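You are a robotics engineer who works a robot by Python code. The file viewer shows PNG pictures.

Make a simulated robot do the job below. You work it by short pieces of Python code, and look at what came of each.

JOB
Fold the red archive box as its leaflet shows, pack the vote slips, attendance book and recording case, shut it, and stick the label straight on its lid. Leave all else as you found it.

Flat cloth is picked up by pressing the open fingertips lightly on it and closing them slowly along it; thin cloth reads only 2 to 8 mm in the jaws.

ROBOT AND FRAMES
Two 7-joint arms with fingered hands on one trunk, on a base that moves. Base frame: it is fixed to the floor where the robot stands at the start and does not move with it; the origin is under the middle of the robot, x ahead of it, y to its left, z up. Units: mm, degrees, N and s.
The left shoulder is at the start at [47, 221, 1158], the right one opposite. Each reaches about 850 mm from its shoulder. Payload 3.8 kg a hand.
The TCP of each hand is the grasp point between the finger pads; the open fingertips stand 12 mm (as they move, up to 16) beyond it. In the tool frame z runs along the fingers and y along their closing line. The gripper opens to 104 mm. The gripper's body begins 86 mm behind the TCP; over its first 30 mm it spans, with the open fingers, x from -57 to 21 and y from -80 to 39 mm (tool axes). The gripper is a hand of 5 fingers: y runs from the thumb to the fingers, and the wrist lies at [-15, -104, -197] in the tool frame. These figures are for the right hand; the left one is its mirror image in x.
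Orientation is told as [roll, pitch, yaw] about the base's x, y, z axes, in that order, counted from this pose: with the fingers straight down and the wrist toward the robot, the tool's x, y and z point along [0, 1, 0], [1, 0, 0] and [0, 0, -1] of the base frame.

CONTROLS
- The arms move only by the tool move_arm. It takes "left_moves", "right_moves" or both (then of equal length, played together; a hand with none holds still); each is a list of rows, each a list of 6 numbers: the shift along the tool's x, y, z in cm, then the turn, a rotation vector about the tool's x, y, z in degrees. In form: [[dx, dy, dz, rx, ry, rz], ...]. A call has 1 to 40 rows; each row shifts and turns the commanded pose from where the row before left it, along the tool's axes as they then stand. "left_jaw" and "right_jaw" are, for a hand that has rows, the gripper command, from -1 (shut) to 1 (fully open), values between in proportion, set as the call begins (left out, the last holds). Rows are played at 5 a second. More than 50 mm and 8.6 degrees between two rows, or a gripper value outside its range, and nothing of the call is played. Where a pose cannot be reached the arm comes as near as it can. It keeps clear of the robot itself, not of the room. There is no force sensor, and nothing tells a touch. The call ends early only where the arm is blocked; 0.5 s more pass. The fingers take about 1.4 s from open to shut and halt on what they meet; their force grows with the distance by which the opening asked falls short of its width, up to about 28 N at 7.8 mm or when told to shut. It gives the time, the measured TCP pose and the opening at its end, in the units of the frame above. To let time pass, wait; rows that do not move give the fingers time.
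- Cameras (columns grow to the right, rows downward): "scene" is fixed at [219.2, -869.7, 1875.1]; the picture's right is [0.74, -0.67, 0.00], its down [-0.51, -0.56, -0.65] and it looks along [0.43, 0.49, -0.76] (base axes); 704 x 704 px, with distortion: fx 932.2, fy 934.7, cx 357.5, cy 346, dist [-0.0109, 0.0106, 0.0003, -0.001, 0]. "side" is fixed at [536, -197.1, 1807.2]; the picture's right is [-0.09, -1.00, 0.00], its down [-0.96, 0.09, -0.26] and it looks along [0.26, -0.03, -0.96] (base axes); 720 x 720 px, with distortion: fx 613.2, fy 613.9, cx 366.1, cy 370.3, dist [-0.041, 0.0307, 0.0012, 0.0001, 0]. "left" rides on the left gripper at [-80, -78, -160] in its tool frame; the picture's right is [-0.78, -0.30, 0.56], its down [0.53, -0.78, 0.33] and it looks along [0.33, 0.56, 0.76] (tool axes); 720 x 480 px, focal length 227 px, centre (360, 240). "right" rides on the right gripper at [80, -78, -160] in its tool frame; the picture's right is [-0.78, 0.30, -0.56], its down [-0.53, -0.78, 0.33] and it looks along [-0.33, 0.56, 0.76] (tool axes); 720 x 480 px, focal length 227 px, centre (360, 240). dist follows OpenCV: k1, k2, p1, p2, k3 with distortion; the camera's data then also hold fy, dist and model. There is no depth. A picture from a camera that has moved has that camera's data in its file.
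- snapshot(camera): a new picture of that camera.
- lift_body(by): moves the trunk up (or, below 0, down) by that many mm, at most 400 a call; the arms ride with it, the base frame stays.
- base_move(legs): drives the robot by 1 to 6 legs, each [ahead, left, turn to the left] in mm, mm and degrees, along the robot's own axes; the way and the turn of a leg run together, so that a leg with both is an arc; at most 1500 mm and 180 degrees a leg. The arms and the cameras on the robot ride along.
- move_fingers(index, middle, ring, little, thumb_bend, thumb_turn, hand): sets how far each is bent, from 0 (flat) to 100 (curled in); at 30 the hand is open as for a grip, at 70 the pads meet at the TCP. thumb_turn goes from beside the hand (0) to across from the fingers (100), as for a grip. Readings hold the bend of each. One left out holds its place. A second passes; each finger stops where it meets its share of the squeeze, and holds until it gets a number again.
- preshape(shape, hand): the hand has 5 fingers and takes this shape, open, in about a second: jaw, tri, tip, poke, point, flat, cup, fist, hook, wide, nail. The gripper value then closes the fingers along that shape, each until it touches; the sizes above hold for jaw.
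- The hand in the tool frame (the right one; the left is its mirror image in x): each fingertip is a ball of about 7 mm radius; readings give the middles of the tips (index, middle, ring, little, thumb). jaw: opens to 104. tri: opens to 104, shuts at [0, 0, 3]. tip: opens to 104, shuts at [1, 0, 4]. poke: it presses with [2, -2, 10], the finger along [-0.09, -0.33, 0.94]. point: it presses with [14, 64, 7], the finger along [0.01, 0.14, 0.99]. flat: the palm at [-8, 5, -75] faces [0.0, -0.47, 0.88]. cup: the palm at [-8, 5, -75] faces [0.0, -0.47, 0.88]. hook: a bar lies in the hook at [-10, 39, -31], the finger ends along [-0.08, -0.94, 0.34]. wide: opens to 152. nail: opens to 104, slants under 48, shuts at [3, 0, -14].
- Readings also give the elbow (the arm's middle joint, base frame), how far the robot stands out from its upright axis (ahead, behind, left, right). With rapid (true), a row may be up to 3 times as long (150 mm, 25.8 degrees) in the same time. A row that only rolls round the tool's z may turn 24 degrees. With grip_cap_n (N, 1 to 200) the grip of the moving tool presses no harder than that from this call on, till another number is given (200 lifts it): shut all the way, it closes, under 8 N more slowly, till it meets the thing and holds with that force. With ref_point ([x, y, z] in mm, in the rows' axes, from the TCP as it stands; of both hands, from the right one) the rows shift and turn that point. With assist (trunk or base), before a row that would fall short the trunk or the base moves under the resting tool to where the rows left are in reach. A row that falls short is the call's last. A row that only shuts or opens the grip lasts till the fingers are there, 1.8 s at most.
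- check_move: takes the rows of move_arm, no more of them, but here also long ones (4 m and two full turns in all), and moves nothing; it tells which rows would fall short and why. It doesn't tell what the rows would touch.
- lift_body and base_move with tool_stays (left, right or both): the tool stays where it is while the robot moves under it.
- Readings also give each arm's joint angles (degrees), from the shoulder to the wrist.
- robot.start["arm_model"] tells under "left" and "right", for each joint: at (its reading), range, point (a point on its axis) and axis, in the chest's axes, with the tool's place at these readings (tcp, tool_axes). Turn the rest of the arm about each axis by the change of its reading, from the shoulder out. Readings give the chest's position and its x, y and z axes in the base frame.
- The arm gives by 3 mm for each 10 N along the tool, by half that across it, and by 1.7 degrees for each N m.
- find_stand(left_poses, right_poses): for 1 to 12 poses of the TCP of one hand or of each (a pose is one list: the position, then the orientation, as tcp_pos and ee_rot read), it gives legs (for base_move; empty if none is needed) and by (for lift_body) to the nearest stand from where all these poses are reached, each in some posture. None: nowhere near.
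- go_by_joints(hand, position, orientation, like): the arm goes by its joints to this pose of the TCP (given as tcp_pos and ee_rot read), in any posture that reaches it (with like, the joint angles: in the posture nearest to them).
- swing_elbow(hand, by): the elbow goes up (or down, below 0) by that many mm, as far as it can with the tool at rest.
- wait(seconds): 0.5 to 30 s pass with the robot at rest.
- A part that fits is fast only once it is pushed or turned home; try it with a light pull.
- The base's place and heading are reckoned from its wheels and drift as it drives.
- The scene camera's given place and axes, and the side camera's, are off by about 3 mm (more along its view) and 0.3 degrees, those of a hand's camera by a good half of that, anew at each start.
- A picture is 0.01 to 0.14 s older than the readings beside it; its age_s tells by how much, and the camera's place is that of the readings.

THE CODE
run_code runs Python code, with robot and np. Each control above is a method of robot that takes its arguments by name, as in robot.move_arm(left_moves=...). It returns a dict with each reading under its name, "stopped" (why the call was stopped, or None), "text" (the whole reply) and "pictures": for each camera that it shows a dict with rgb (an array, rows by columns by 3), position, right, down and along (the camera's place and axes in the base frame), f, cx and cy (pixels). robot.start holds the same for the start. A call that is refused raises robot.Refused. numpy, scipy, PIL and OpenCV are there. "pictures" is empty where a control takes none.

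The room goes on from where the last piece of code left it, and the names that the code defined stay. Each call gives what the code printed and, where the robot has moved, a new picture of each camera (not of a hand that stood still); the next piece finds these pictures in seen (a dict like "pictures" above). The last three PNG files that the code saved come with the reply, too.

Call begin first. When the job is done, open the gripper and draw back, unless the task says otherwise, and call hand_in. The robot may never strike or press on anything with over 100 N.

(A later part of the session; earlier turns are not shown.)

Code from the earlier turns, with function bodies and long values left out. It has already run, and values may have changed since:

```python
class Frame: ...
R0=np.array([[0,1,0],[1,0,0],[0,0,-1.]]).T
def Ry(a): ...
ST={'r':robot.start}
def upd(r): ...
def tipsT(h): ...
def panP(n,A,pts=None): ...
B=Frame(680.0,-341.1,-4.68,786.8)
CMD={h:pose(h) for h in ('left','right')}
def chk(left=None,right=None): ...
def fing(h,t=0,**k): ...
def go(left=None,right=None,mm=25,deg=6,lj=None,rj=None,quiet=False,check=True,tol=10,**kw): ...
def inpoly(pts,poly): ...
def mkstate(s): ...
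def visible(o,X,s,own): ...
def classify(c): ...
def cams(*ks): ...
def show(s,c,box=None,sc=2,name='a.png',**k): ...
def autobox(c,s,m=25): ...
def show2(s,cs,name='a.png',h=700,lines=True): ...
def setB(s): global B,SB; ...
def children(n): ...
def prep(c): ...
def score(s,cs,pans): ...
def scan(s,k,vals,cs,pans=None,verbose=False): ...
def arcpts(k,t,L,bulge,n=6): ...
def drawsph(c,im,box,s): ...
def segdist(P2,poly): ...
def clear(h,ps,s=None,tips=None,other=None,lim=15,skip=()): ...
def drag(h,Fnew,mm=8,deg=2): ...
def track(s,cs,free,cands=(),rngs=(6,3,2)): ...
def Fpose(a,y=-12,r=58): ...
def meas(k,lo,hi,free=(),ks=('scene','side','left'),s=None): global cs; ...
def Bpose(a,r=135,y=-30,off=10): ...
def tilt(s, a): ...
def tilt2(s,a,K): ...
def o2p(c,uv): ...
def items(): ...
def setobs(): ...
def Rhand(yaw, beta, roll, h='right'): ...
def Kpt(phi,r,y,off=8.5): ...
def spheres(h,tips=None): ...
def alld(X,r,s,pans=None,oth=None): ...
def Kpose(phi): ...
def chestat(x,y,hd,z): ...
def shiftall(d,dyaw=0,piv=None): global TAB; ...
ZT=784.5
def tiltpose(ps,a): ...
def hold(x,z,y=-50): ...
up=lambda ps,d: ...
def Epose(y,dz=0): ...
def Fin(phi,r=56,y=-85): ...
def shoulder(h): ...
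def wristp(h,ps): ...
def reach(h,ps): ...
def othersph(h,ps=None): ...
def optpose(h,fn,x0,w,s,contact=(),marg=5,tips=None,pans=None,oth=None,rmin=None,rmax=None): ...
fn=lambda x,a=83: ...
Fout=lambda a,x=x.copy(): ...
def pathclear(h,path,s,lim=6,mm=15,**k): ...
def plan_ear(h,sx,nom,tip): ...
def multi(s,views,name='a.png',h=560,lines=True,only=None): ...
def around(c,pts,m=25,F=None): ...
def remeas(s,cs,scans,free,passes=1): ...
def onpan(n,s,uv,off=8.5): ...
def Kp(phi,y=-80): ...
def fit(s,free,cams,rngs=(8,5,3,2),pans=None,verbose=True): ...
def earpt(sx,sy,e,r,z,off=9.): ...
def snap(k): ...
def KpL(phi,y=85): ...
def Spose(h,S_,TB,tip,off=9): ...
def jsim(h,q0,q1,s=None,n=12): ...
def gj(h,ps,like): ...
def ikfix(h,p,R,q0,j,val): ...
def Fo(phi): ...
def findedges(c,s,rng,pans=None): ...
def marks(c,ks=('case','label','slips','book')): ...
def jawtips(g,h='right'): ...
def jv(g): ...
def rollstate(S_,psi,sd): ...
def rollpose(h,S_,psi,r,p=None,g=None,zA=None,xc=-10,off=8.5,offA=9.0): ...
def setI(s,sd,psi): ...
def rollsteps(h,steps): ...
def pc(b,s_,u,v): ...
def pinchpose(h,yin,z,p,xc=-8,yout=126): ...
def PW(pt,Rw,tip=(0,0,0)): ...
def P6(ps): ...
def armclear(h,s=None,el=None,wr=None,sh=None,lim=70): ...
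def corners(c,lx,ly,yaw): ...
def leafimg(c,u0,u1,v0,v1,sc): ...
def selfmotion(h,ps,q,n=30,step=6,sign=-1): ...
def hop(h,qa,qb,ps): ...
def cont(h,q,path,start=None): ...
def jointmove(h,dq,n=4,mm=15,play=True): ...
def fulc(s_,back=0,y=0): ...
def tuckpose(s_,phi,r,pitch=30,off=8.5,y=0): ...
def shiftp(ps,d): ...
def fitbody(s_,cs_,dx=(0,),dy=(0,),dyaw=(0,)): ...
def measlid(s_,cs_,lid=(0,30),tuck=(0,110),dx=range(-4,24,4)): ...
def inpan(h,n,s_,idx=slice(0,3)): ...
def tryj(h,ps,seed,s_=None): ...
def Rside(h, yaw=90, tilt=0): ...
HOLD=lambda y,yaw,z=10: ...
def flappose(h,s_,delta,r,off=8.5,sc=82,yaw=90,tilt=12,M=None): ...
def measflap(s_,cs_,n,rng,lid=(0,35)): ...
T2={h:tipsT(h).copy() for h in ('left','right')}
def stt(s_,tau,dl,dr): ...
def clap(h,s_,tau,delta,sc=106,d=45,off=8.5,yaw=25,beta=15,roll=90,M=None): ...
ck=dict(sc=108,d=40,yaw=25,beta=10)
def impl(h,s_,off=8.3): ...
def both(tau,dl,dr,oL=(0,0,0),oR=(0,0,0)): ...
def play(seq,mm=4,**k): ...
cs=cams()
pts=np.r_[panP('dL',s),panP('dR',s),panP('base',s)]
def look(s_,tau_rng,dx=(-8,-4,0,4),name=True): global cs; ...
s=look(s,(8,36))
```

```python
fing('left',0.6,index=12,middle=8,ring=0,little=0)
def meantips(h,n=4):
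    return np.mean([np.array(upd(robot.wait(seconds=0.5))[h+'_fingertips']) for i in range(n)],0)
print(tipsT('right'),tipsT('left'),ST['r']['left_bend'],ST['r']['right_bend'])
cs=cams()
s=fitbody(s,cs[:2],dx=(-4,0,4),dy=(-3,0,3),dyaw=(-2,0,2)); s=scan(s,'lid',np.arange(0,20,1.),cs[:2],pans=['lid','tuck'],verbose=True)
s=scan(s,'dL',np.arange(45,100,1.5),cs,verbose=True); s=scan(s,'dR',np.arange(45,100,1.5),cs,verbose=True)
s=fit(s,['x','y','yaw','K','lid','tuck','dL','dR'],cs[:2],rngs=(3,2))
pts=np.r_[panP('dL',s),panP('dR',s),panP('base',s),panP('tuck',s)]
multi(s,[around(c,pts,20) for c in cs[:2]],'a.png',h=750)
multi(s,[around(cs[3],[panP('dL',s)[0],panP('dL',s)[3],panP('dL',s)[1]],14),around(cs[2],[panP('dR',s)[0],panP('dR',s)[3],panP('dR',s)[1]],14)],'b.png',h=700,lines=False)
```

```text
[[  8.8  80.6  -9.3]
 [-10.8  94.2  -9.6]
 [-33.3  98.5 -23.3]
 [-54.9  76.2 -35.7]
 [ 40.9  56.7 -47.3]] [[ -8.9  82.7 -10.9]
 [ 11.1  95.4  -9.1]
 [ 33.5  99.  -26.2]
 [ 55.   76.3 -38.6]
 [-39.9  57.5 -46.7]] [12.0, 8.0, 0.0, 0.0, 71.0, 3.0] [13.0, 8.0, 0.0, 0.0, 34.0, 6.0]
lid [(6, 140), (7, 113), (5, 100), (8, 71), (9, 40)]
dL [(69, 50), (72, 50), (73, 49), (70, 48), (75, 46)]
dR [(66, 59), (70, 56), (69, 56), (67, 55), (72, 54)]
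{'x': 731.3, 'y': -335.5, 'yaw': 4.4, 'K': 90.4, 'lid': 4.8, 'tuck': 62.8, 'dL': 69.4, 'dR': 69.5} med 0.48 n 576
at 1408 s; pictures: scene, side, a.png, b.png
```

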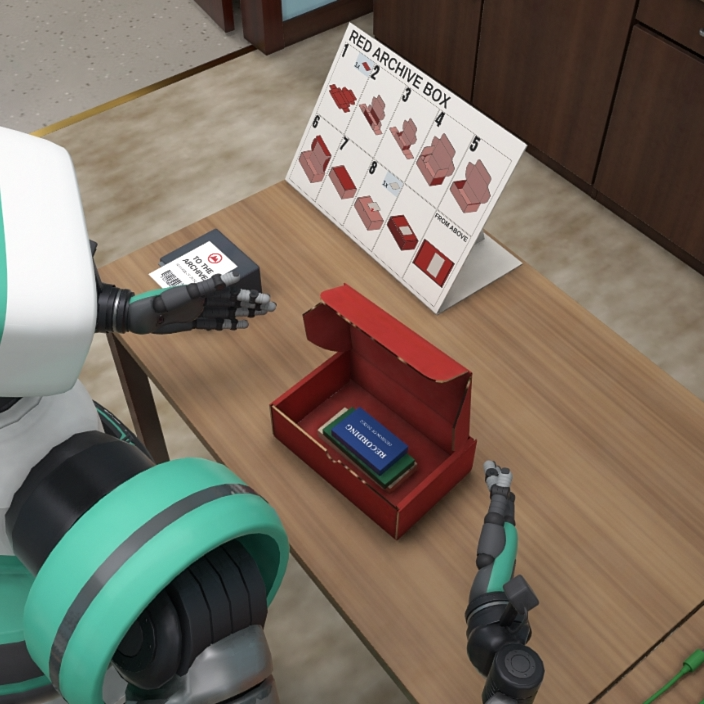

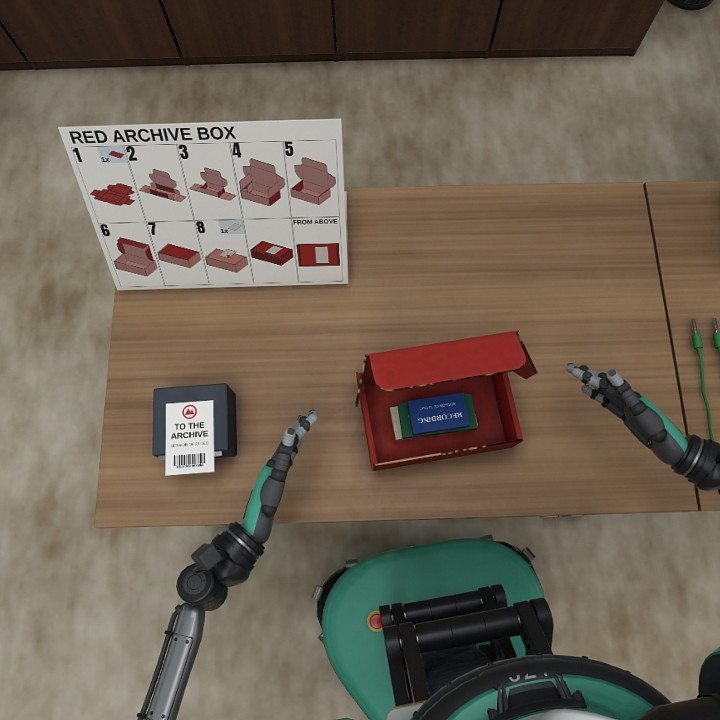

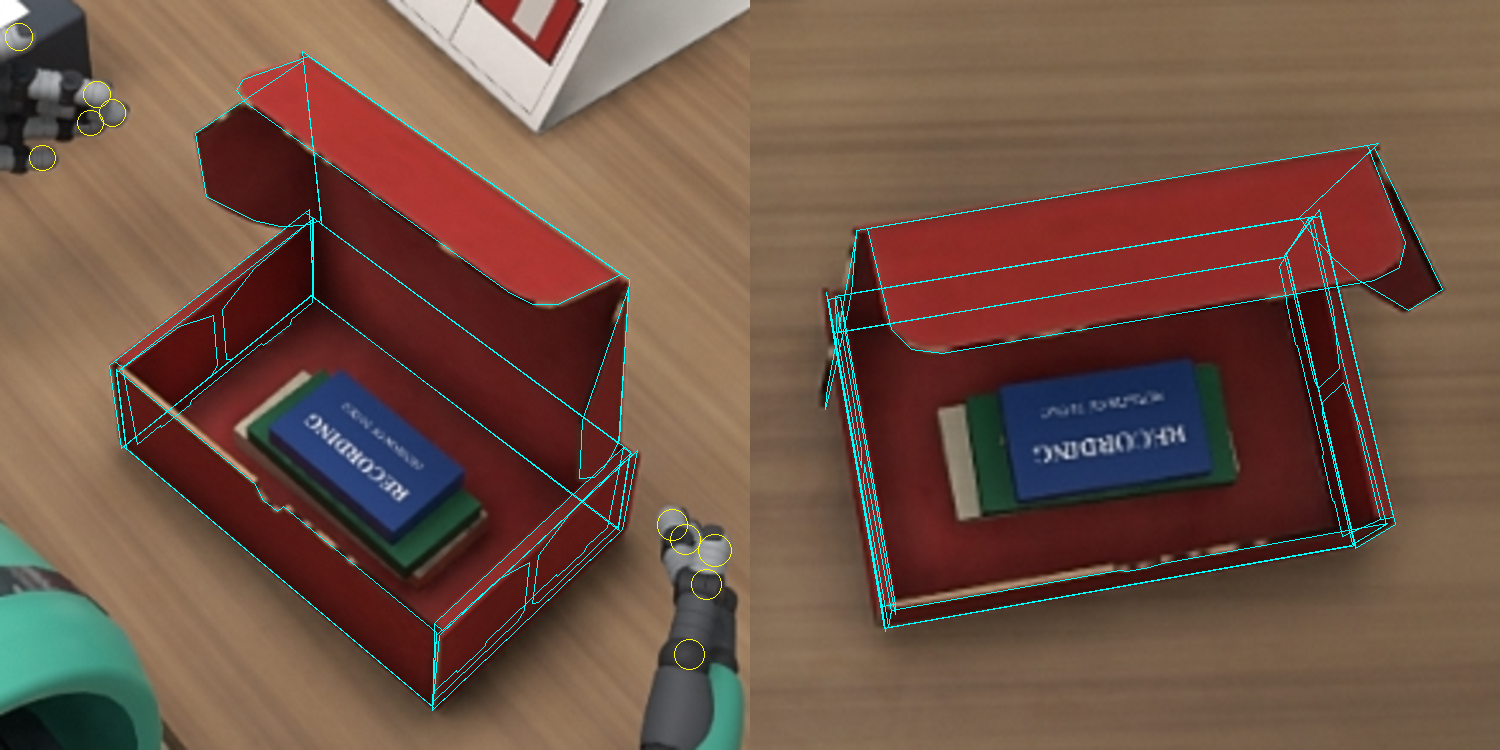

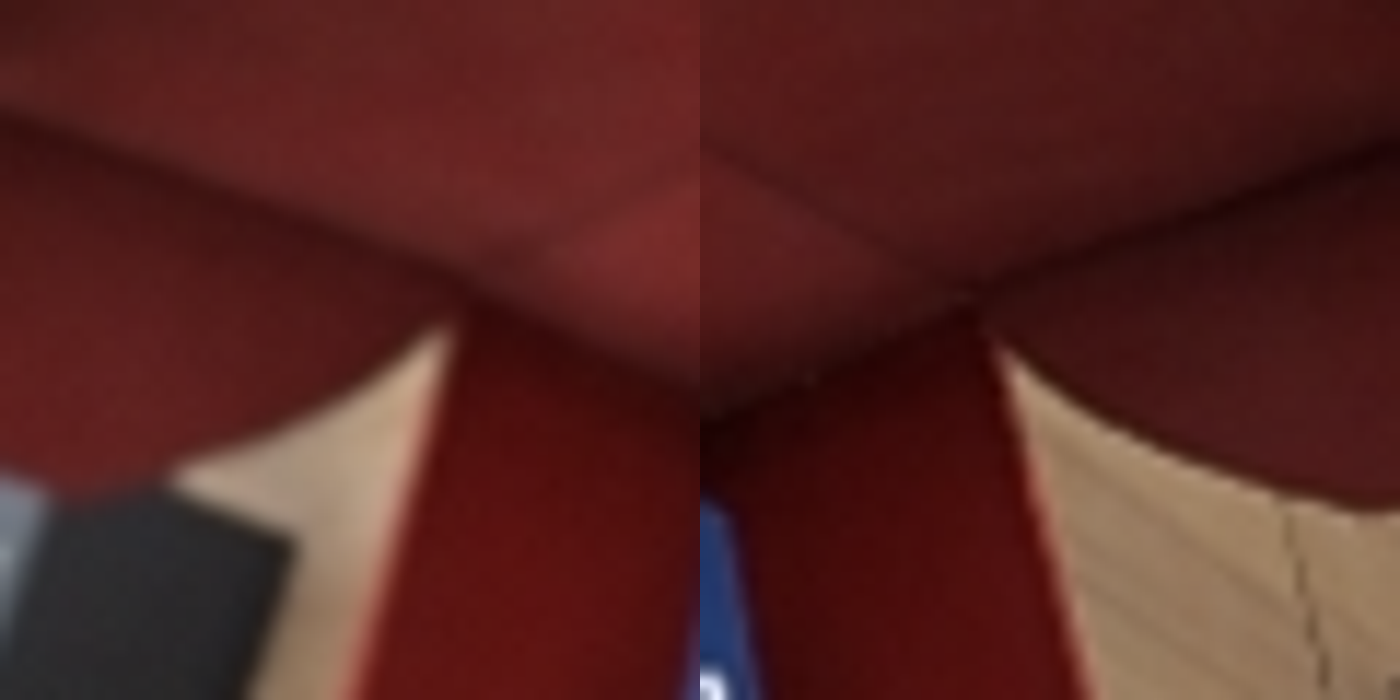

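```python
setB(s)
T2={h:meantips(h,3) for h in ('left','right')}; M2={h:T2[h][:2].mean(0) for h in T2}
print(M2)
ck=dict(sc=106,d=34,yaw=20)
bet=lambda tau: float(np.interp(tau,[5,50],[28,0]))
def both(tau,dl,dr,oL=(0,0,0),oR=(0,0,0),off=8.5):
    return shiftp(clap('left',SB,tau,dl,beta=bet(tau),off=off,**ck),oL),shiftp(clap('right',SB,tau,dr,beta=bet(tau),off=off,**ck),oR)
for a in [(5,69,69),(6,95,95),(30,95,95),(50,95,95),(56,93,93)]:
    l,r=both(*a); st=stt(SB,*a)
    print(a,round(reach('left',l)),round(reach('right',r)),clear('right',r,st,lim=25,other=l),clear('left',l,st,lim=25,other=r))
l0,r0=both(5,69,69,off=40); l1,r1=both(5,69,69,off=13)
pathclear('left',[l0,l1],SB,lim=20); pathclear('right',[r0,r1],SB,lim=20)
chk(left=[l0,l1]+[both(t,95,95)[0] for t in (6,30,50)],right=[r0,r1]+[both(t,95,95)[1] for t in (6,30,50)])
```

```text
{'left': array([  1.1,  89.1, -10. ]), 'right': array([-1. , 87.2, -9.9])}
(5, 69, 69) 315 325 {'dR': ('tip0', -1.9)} {'dL': ('tip0', -1.1)}
(6, 95, 95) 309 317 {'dR': ('tip0', -1.6)} {'dL': ('tip0', -1.1)}
(30, 95, 95) 333 341 {'dR': ('tip0', -0.8)} {'dL': ('tip0', -0.2)}
(50, 95, 95) 397 403 {'F': ('f3', 21.8), 'lid': ('tip0', 24.1), 'eFR': ('tip2', 13.1), 'dR': ('tip0', -0.2), 'SR': ('tip2', 4.6), 'rR': ('tip2', 4.6), 'IR': ('tip2', 9.7)} {'lid': ('tip0', 23.8), 'eFL': ('tip2', 14.2), 'dL': ('tip0', 0.4), 'SL': ('tip2', 5.9), 'rL': ('tip2', 5.9), 'IL': ('tip2', 11.1)}
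(56, 93, 93) 405 412 {'F': ('f2', 20.7), 'lid': ('tip0', 22.9), 'eFR': ('tip2', 7.1), 'dR': ('tip0', -0.1), 'SR': ('tip2', 3.4), 'rR': ('tip2', 4.0), 'IR': ('tip2', 9.4)} {'lid': ('tip0', 22.6), 'eFL': ('tip2', 9.4), 'dL': ('tip0', 0.5), 'SL': ('tip2', 5.1), 'rL': ('tip2', 5.5), 'IL': ('tip1', 10.9)}
path {'dL': ('tip0', 3.7)} reach 317 356
path {'dR': ('tip0', 3.0)} reach 327 378
every row is in reach
left fingertips at the last pose, as now bent (base frame): [[687.0, -226.0, 909.0], [699.0, -225.0, 889.0], [700.0, -208.0, 867.0], [676.0, -201.0, 845.0], [654.0, -196.0, 940.0]]
right fingertips at the last pose, as now bent (base frame): [[704.0, -450.0, 908.0], [718.0, -451.0, 888.0], [720.0, -465.0, 866.0], [698.0, -476.0, 844.0], [678.0, -485.0, 940.0]]
at 1411 s; pictures: scene, side
```

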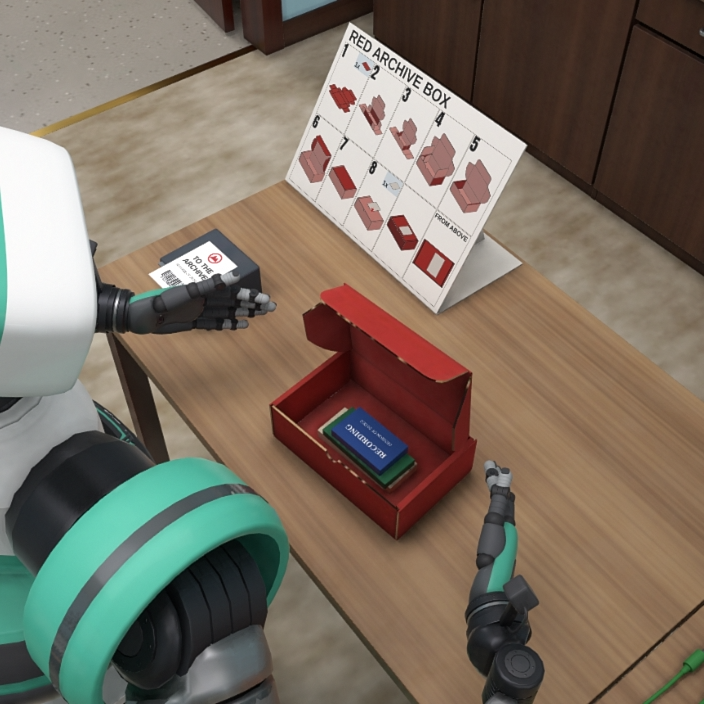

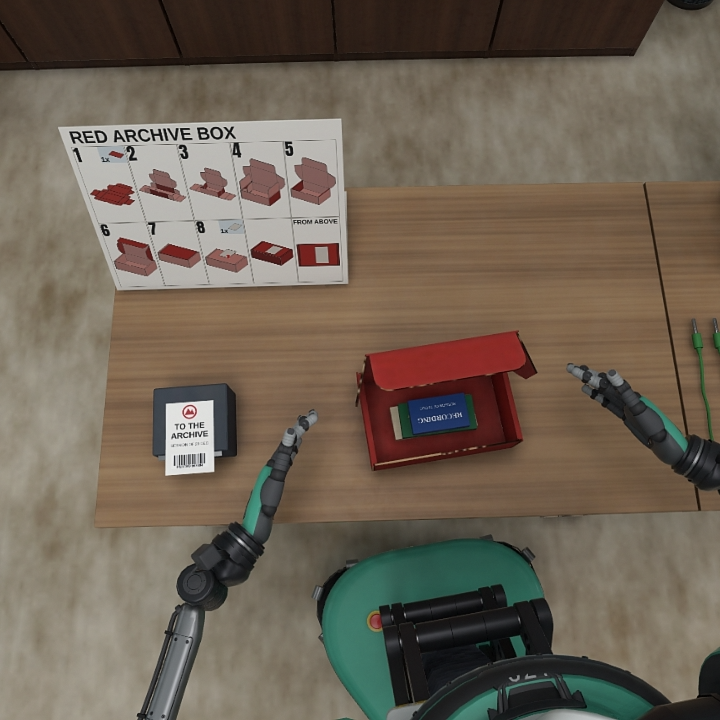

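```python
go(left=l0,right=r0,mm=15,quiet=True); go(left=l1,right=r1,mm=8,quiet=True)
play([(5,72,72),(5.5,84,84),(6,95,96)],mm=4)
print(impl('left',SB),impl('right',SB))
play([(11,95,97),(17,95,97)],mm=3)
s=look(dict(SB,dL=93,dR=93),(3,24))
print(impl('left',s),impl('right',s))
```

```text
left tcp(box) [-50.   86.  208.1] err [ 0.  -1.7 -1.2] [0.3 0.4 0.4] q [  88   74 -121  133  159   16   14]
right tcp(box) [-48.3 -87.2 207.4] err [ 0.3  0.3 -1. ] [-0.4 -0.2 -0.2] q [  4  76 -32 131  53 -12 107]
(np.float64(89.5), [103.4, 33.7], [[-1.1, 6.4, -5.7], [0.3, 0.7, -1.2]]) (np.float64(91.0), [103.4, 32.4], [[0.2, 6.6, -3.4], [0.0, 1.6, -0.3]])
left tcp(box) [-70.9  89.3 189.8] err [ 1.2  0.4 -0.9] [ 0.3  0.1 -0. ] q [  67   76 -108  132  124   19   36]
right tcp(box) [-69.8 -87.3 188.8] err [ 0.8  0.8 -1.2] [ 0.1 -0.1 -0.3] q [-14  72 -22 130  42  -2 107]
lid [(12, 133), (13, 115), (14, 68), (15, 33), (11, 31)]
{'x': 725.3, 'y': -336.2, 'yaw': 4.7, 'K': 88.3, 'lid': 14.9, 'tuck': 61.4, 'dL': 93.0, 'dR': 92.5} med 0.56 n 434
(np.float64(85.0), [101.1, 32.6], [[-1.9, 9.3, -8.3], [-1.3, 0.8, -0.8]]) (np.float64(94.5), [99.7, 35.2], [[-0.8, 5.6, -2.1], [0.0, 1.6, -0.3]])
at 1420 s; pictures: scene, right, left, side, a.png, b.png
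```

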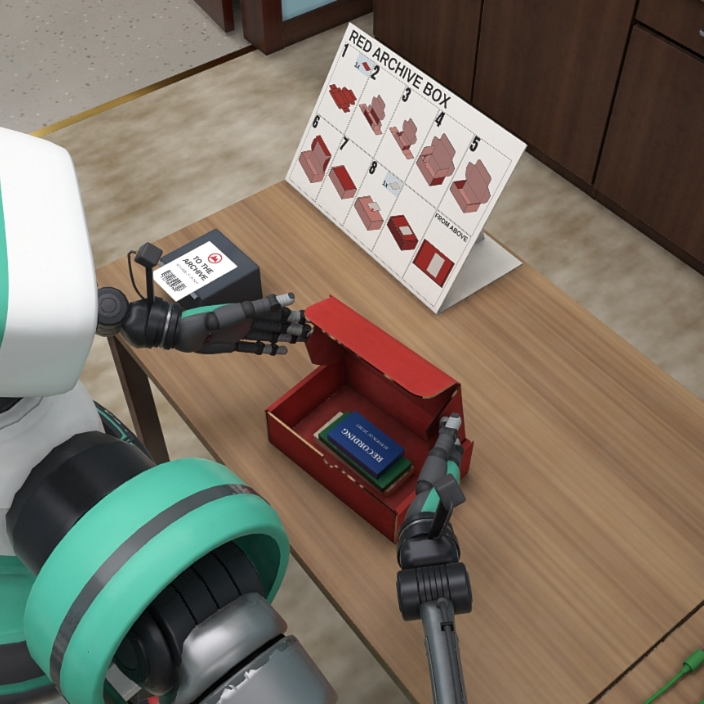

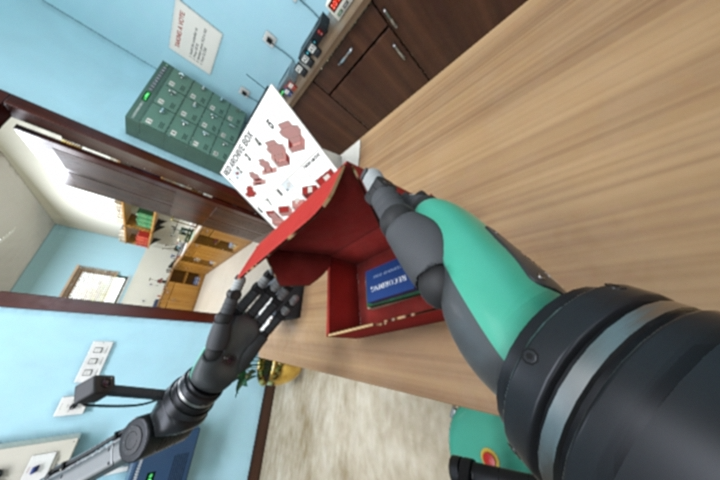

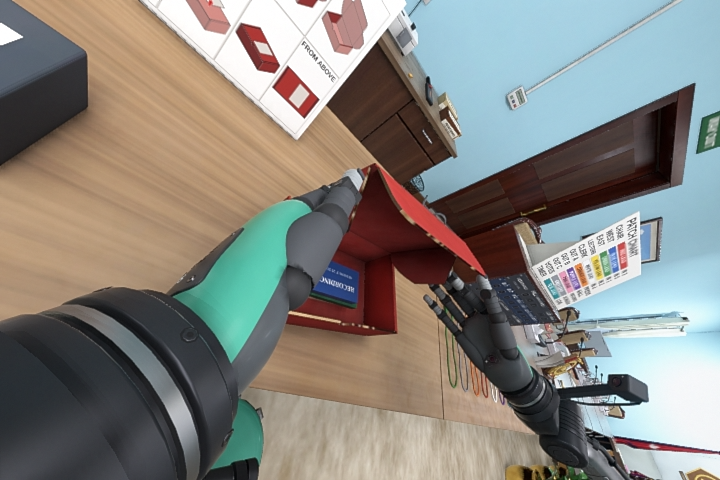

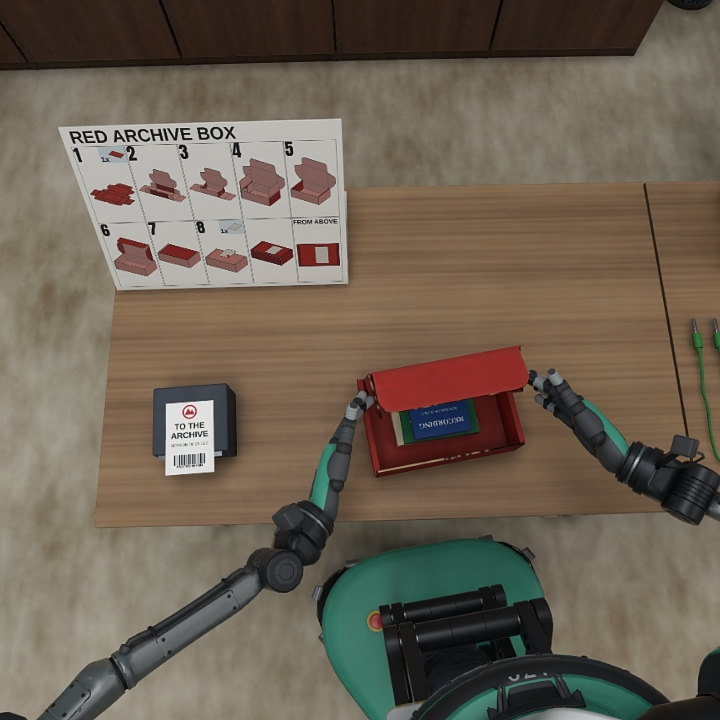

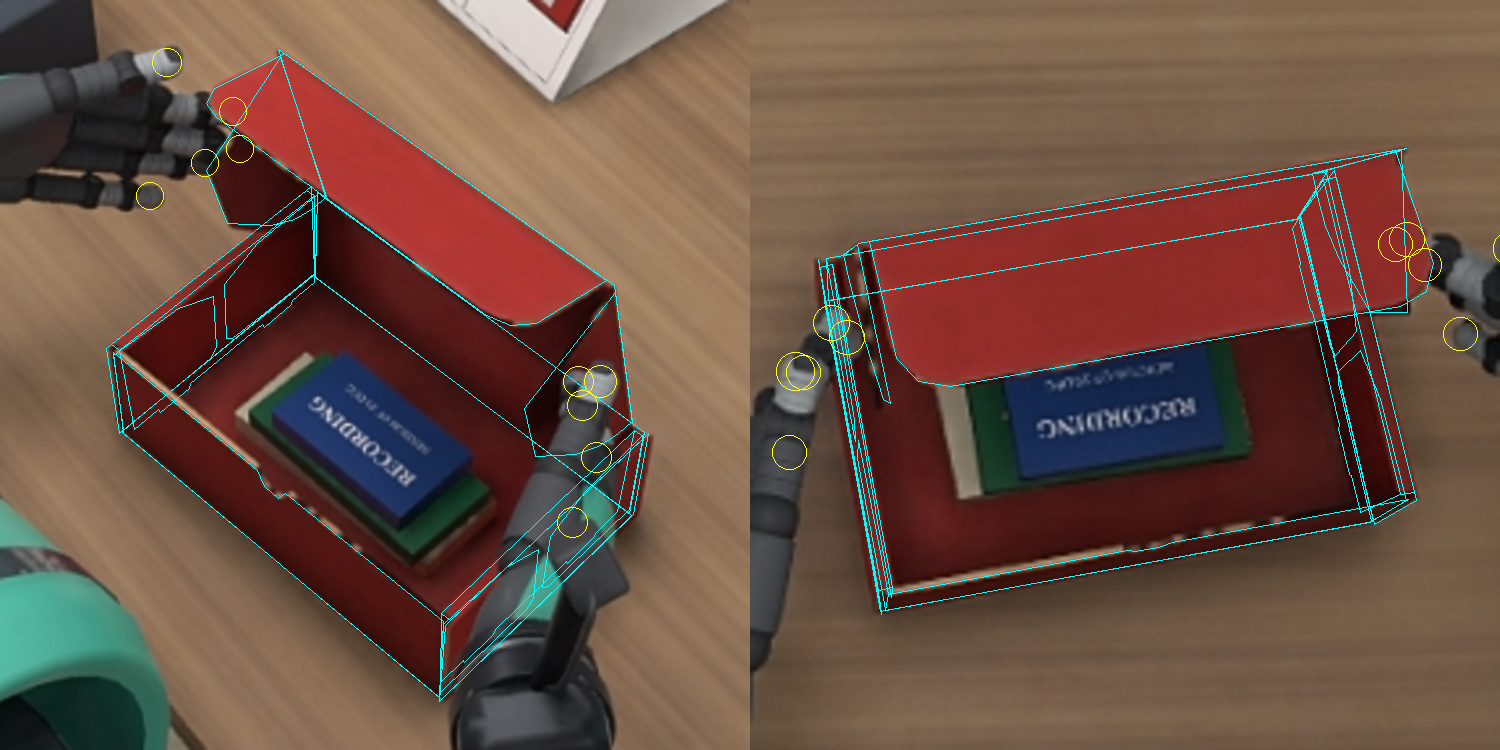

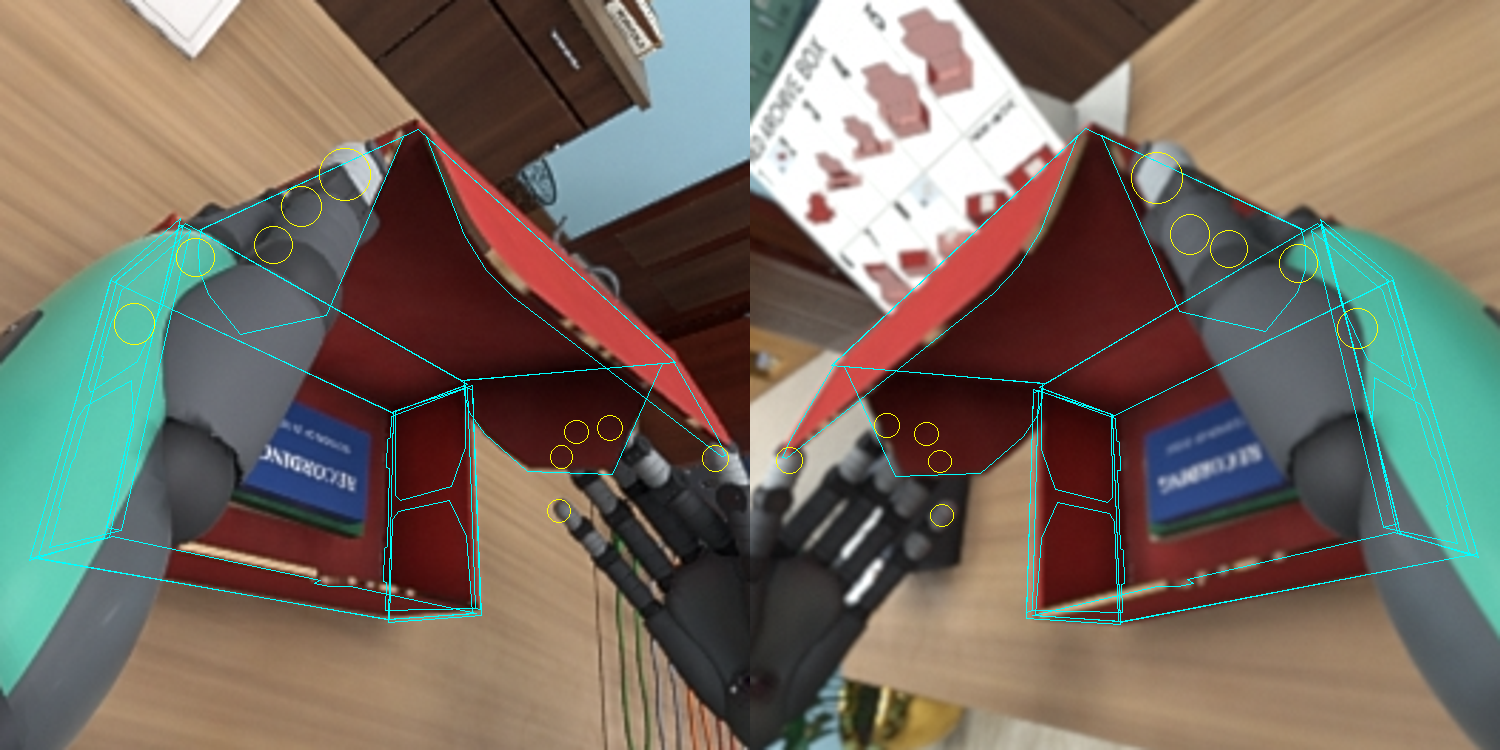

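```python
def arcfrom(s_):
    F_=Frame(s_['x'],s_['y'],s_['yaw'],ZT); t0=s_['K']+s_['lid']-90
    C={h:F_.l(CMD[h][0]+CMD[h][1]@M2[h]) for h in ('left','right')}
    H=panP('lid',s_,[[147,0]])[0]
    def f(tau,beta,iL=0,iR=0,dz=0):
        out=[]
        for h,sy,i in (('left',1,iL),('right',-1,iR)):
            v=C[h]-H; P=H+Ry(-(tau-t0))@v+np.array([0,-sy*i,dz])
            R=B.R@Rhand(-sy*ck['yaw'],beta,90,h)@R0
            out.append((F_.w(P)-R@M2[h],R))
        return out
    return f
def playarc(f,seq,mm=3):
    P=[f(*a) for a in seq]; return go(left=[p[0] for p in P],right=[p[1] for p in P],mm=mm)
def tipinfo(s_):
    for h,n in (('left','dL'),('right','dR')):
        q=inpan(h,n,s_,slice(0,3)); q[:,0]-=147; q[:,1]=abs(q[:,1])-107.5; print(h,np.round(q,0).tolist(),np.round(tipsT(h)[:2]-T2[h][:2],0).tolist())
f=arcfrom(s); t0=s['K']+s['lid']-90
playarc(f,[(t0+1,bet(17),3,1,0),(20,18,3,1,-1),(27,13,3,1,-1.5)])
s=look(dict(s,dL=93,dR=93),(10,34)); tipinfo(s)
```

```text
left tcp(box) [-93.9  86.  164.6] err [ 1.  -0.9  1.5] [0.1 0.1 0.2] q [  60   73 -111  127   99   31   50]
right tcp(box) [-93.7 -87.5 162.1] err [-0.5  0.7 -0.1] [ 0.1 -0.2 -0. ] q [-21  66 -23 125  36   9 100]
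lid [(11, 132), (12, 118), (13, 77), (14, 37), (32, 26)]
{'x': 722.4, 'y': -336.8, 'yaw': 5.4, 'K': 90.4, 'lid': 8.0, 'tuck': 63.1, 'dL': 94.1, 'dR': 93.4} med 0.43 n 473
left [[95.0, 54.0, -15.0], [75.0, 55.0, -9.0], [52.0, 63.0, -27.0]] [[-2.0, 9.0, -8.0], [-3.0, 2.0, -2.0]]
right [[90.0, 67.0, -7.0], [71.0, 61.0, -8.0], [51.0, 68.0, -23.0]] [[-4.0, 4.0, -1.0], [0.0, 2.0, -0.0]]
at 1424 s; pictures: scene, right, left, side, a.png, b.png
```

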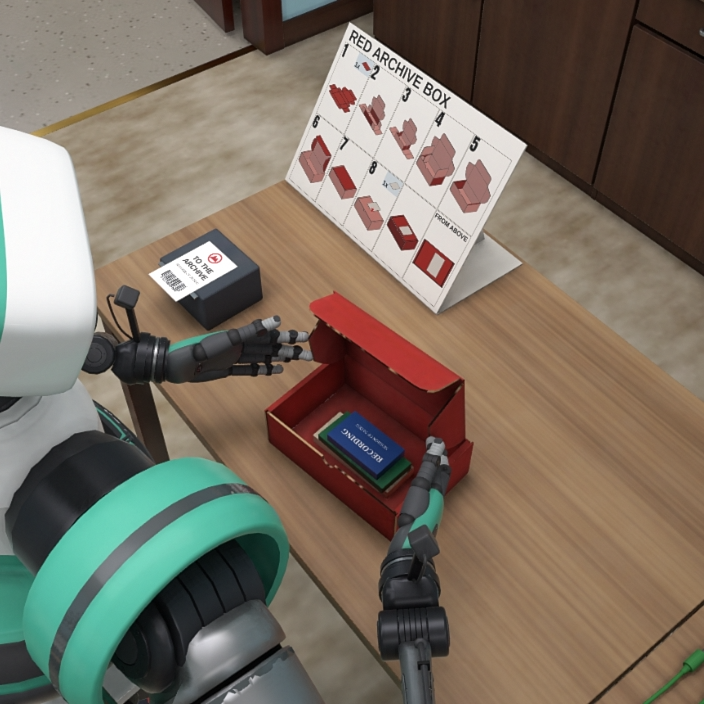

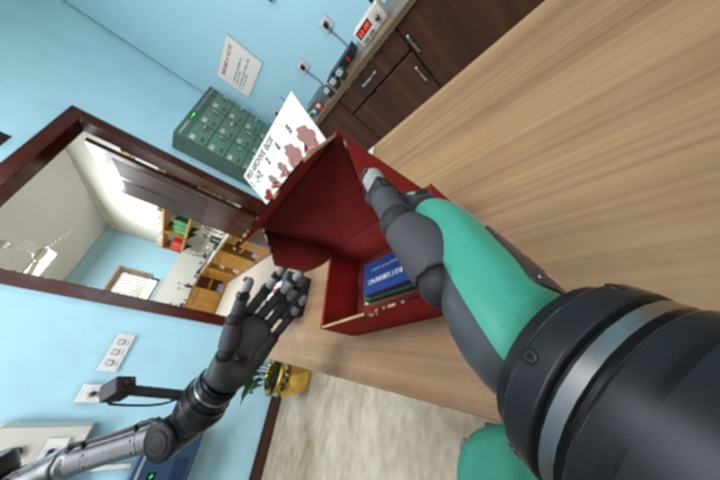

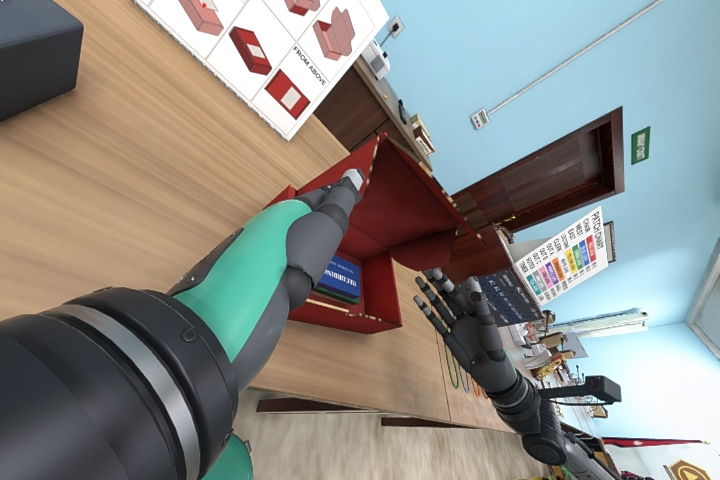

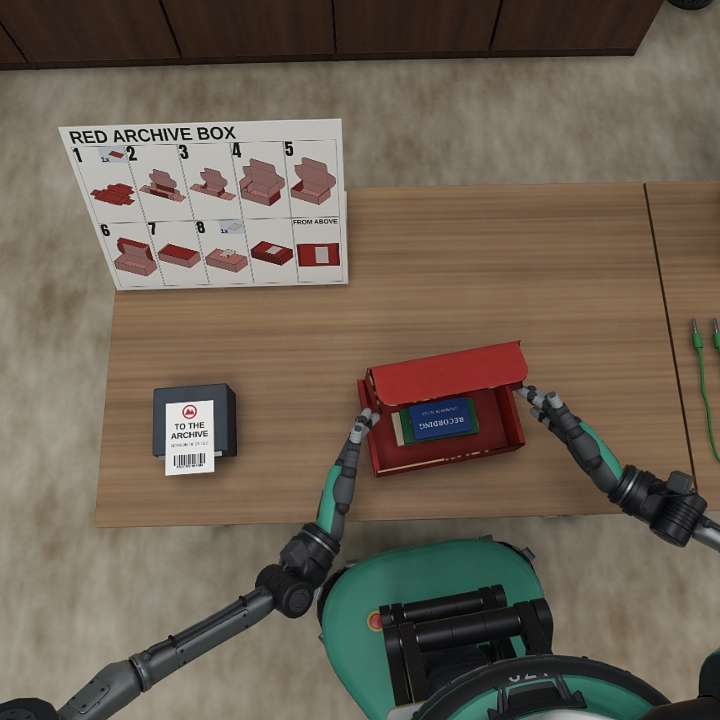

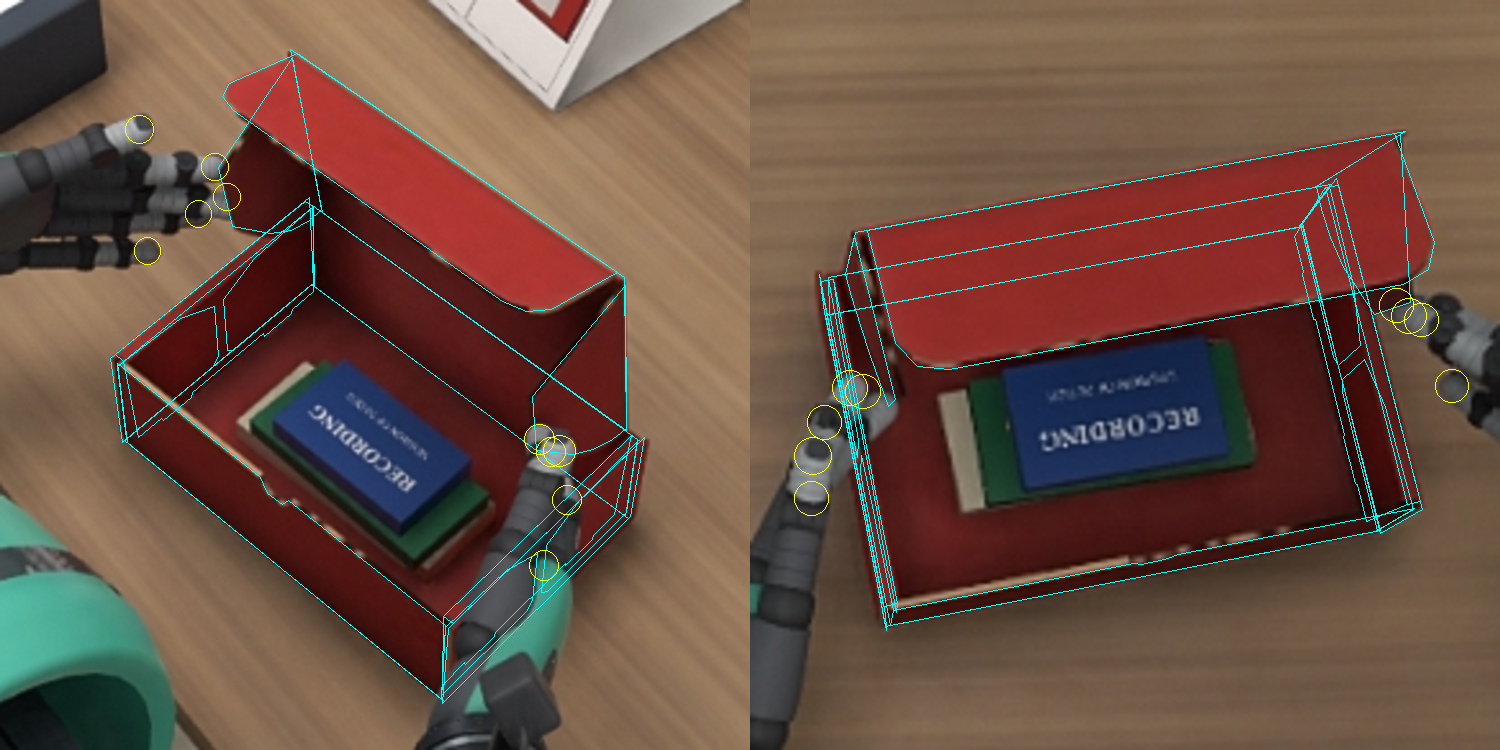

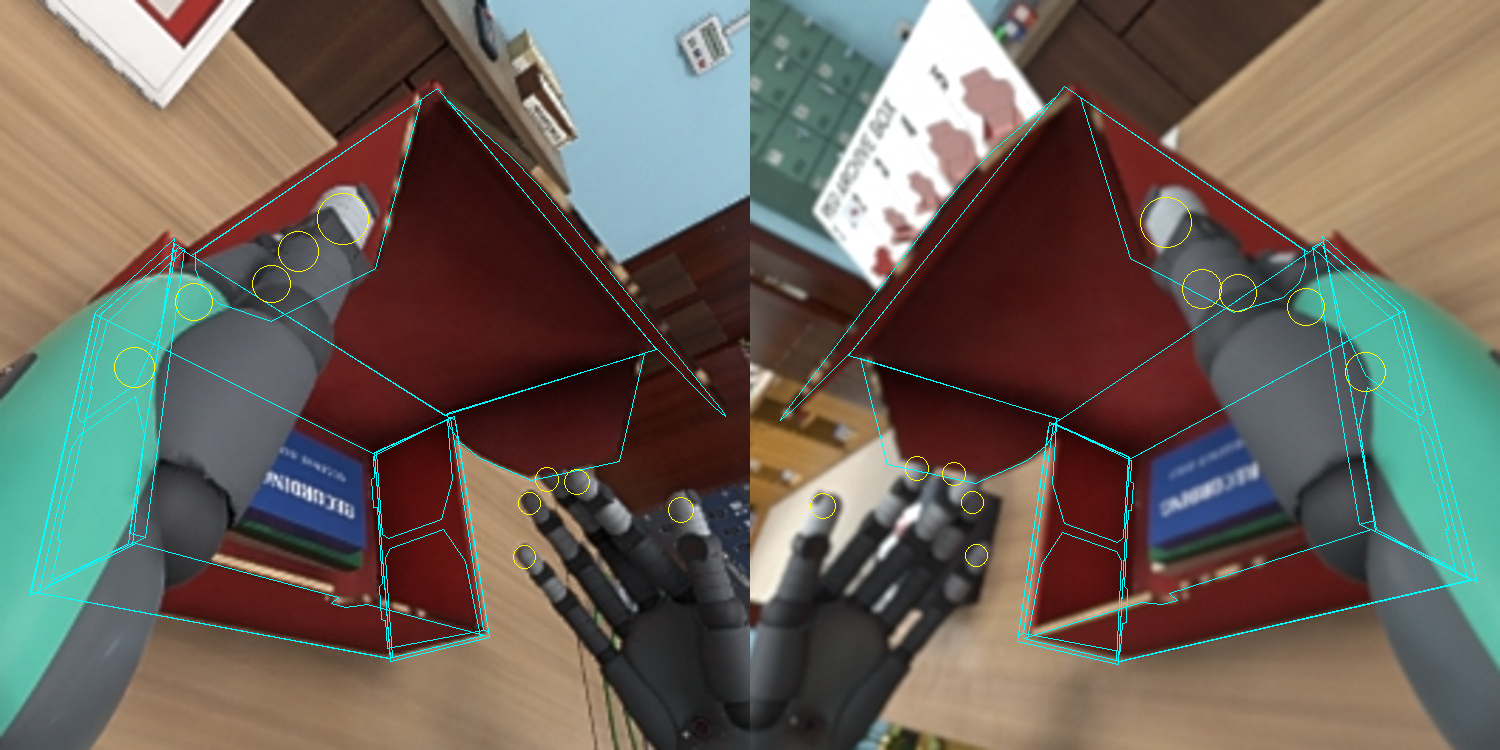

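```python
go(left=[shiftp(CMD['left'],[0,28,0]),shiftp(CMD['left'],[0,70,10])],right=[shiftp(CMD['right'],[0,-28,0]),shiftp(CMD['right'],[0,-70,10])],mm=7)
fing('right',0.5,index=20,middle=20,ring=0,little=0)
fing('left',0.5,index=20,middle=20,ring=0,little=0)
def measall(s_,tau=(0,20),fl=(55,110),dx=(-4,0,4)):
    global cs
    cs=cams()
    s_=fitbody(s_,cs[:2],dx=dx,dy=(-3,0,3),dyaw=(-2,0,2)); s_=scan(s_,'lid',np.arange(*tau,1.),cs[:2],pans=['lid','tuck'],verbose=True)
    s_=scan(s_,'dL',np.arange(*fl,1.5),cs,verbose=True); s_=scan(s_,'dR',np.arange(*fl,1.5),cs,verbose=True)
    s_=fit(s_,['x','y','yaw','K','lid','tuck','dL','dR'],cs[:2],rngs=(3,2))
    F_=mkstate(s_)[0]; pts=np.r_[panP('dL',s_),panP('dR',s_),panP('base',s_),panP('tuck',s_)]
    multi(s_,[around(c,pts,20,F_) for c in cs[:2]],'a.png',h=750)
    multi(s_,[around(c,pts,10,F_) for c in cs[2:]],'b.png',h=750)
    return s_
s=measall(s)
print(armclear('left'),armclear('right'))
```

```text
left tcp(box) [-94.7 156.  172.5] err [ 0.2 -0.9 -0.6] [0.1 0.2 0.1] q [  62   85 -112  126   73   28   77]
right tcp(box) [ -93.3 -158.5  170.9] err [-0.1 -0.3 -1.3] [-0.  -0.1  0. ] q [-41  83  -4 122  44  24 103]
lid [(8, 132), (7, 124), (9, 98), (10, 53), (11, 32)]
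dL [(73, 42), (74, 41), (76, 38), (71, 36), (70, 36)]
dR [(67, 51), (68, 50), (70, 50), (71, 49), (73, 43)]
{'x': 722.4, 'y': -336.9, 'yaw': 5.7, 'K': 90.9, 'lid': 6.4, 'tuck': 63.1, 'dL': 73.0, 'dR': 71.2} med 0.48 n 560
(array([ 309.,  163., 1202.]), {}) (array([ 342., -857., 1191.]), {})
at 1430 s; pictures: scene, right, left, side, a.png, b.png
```

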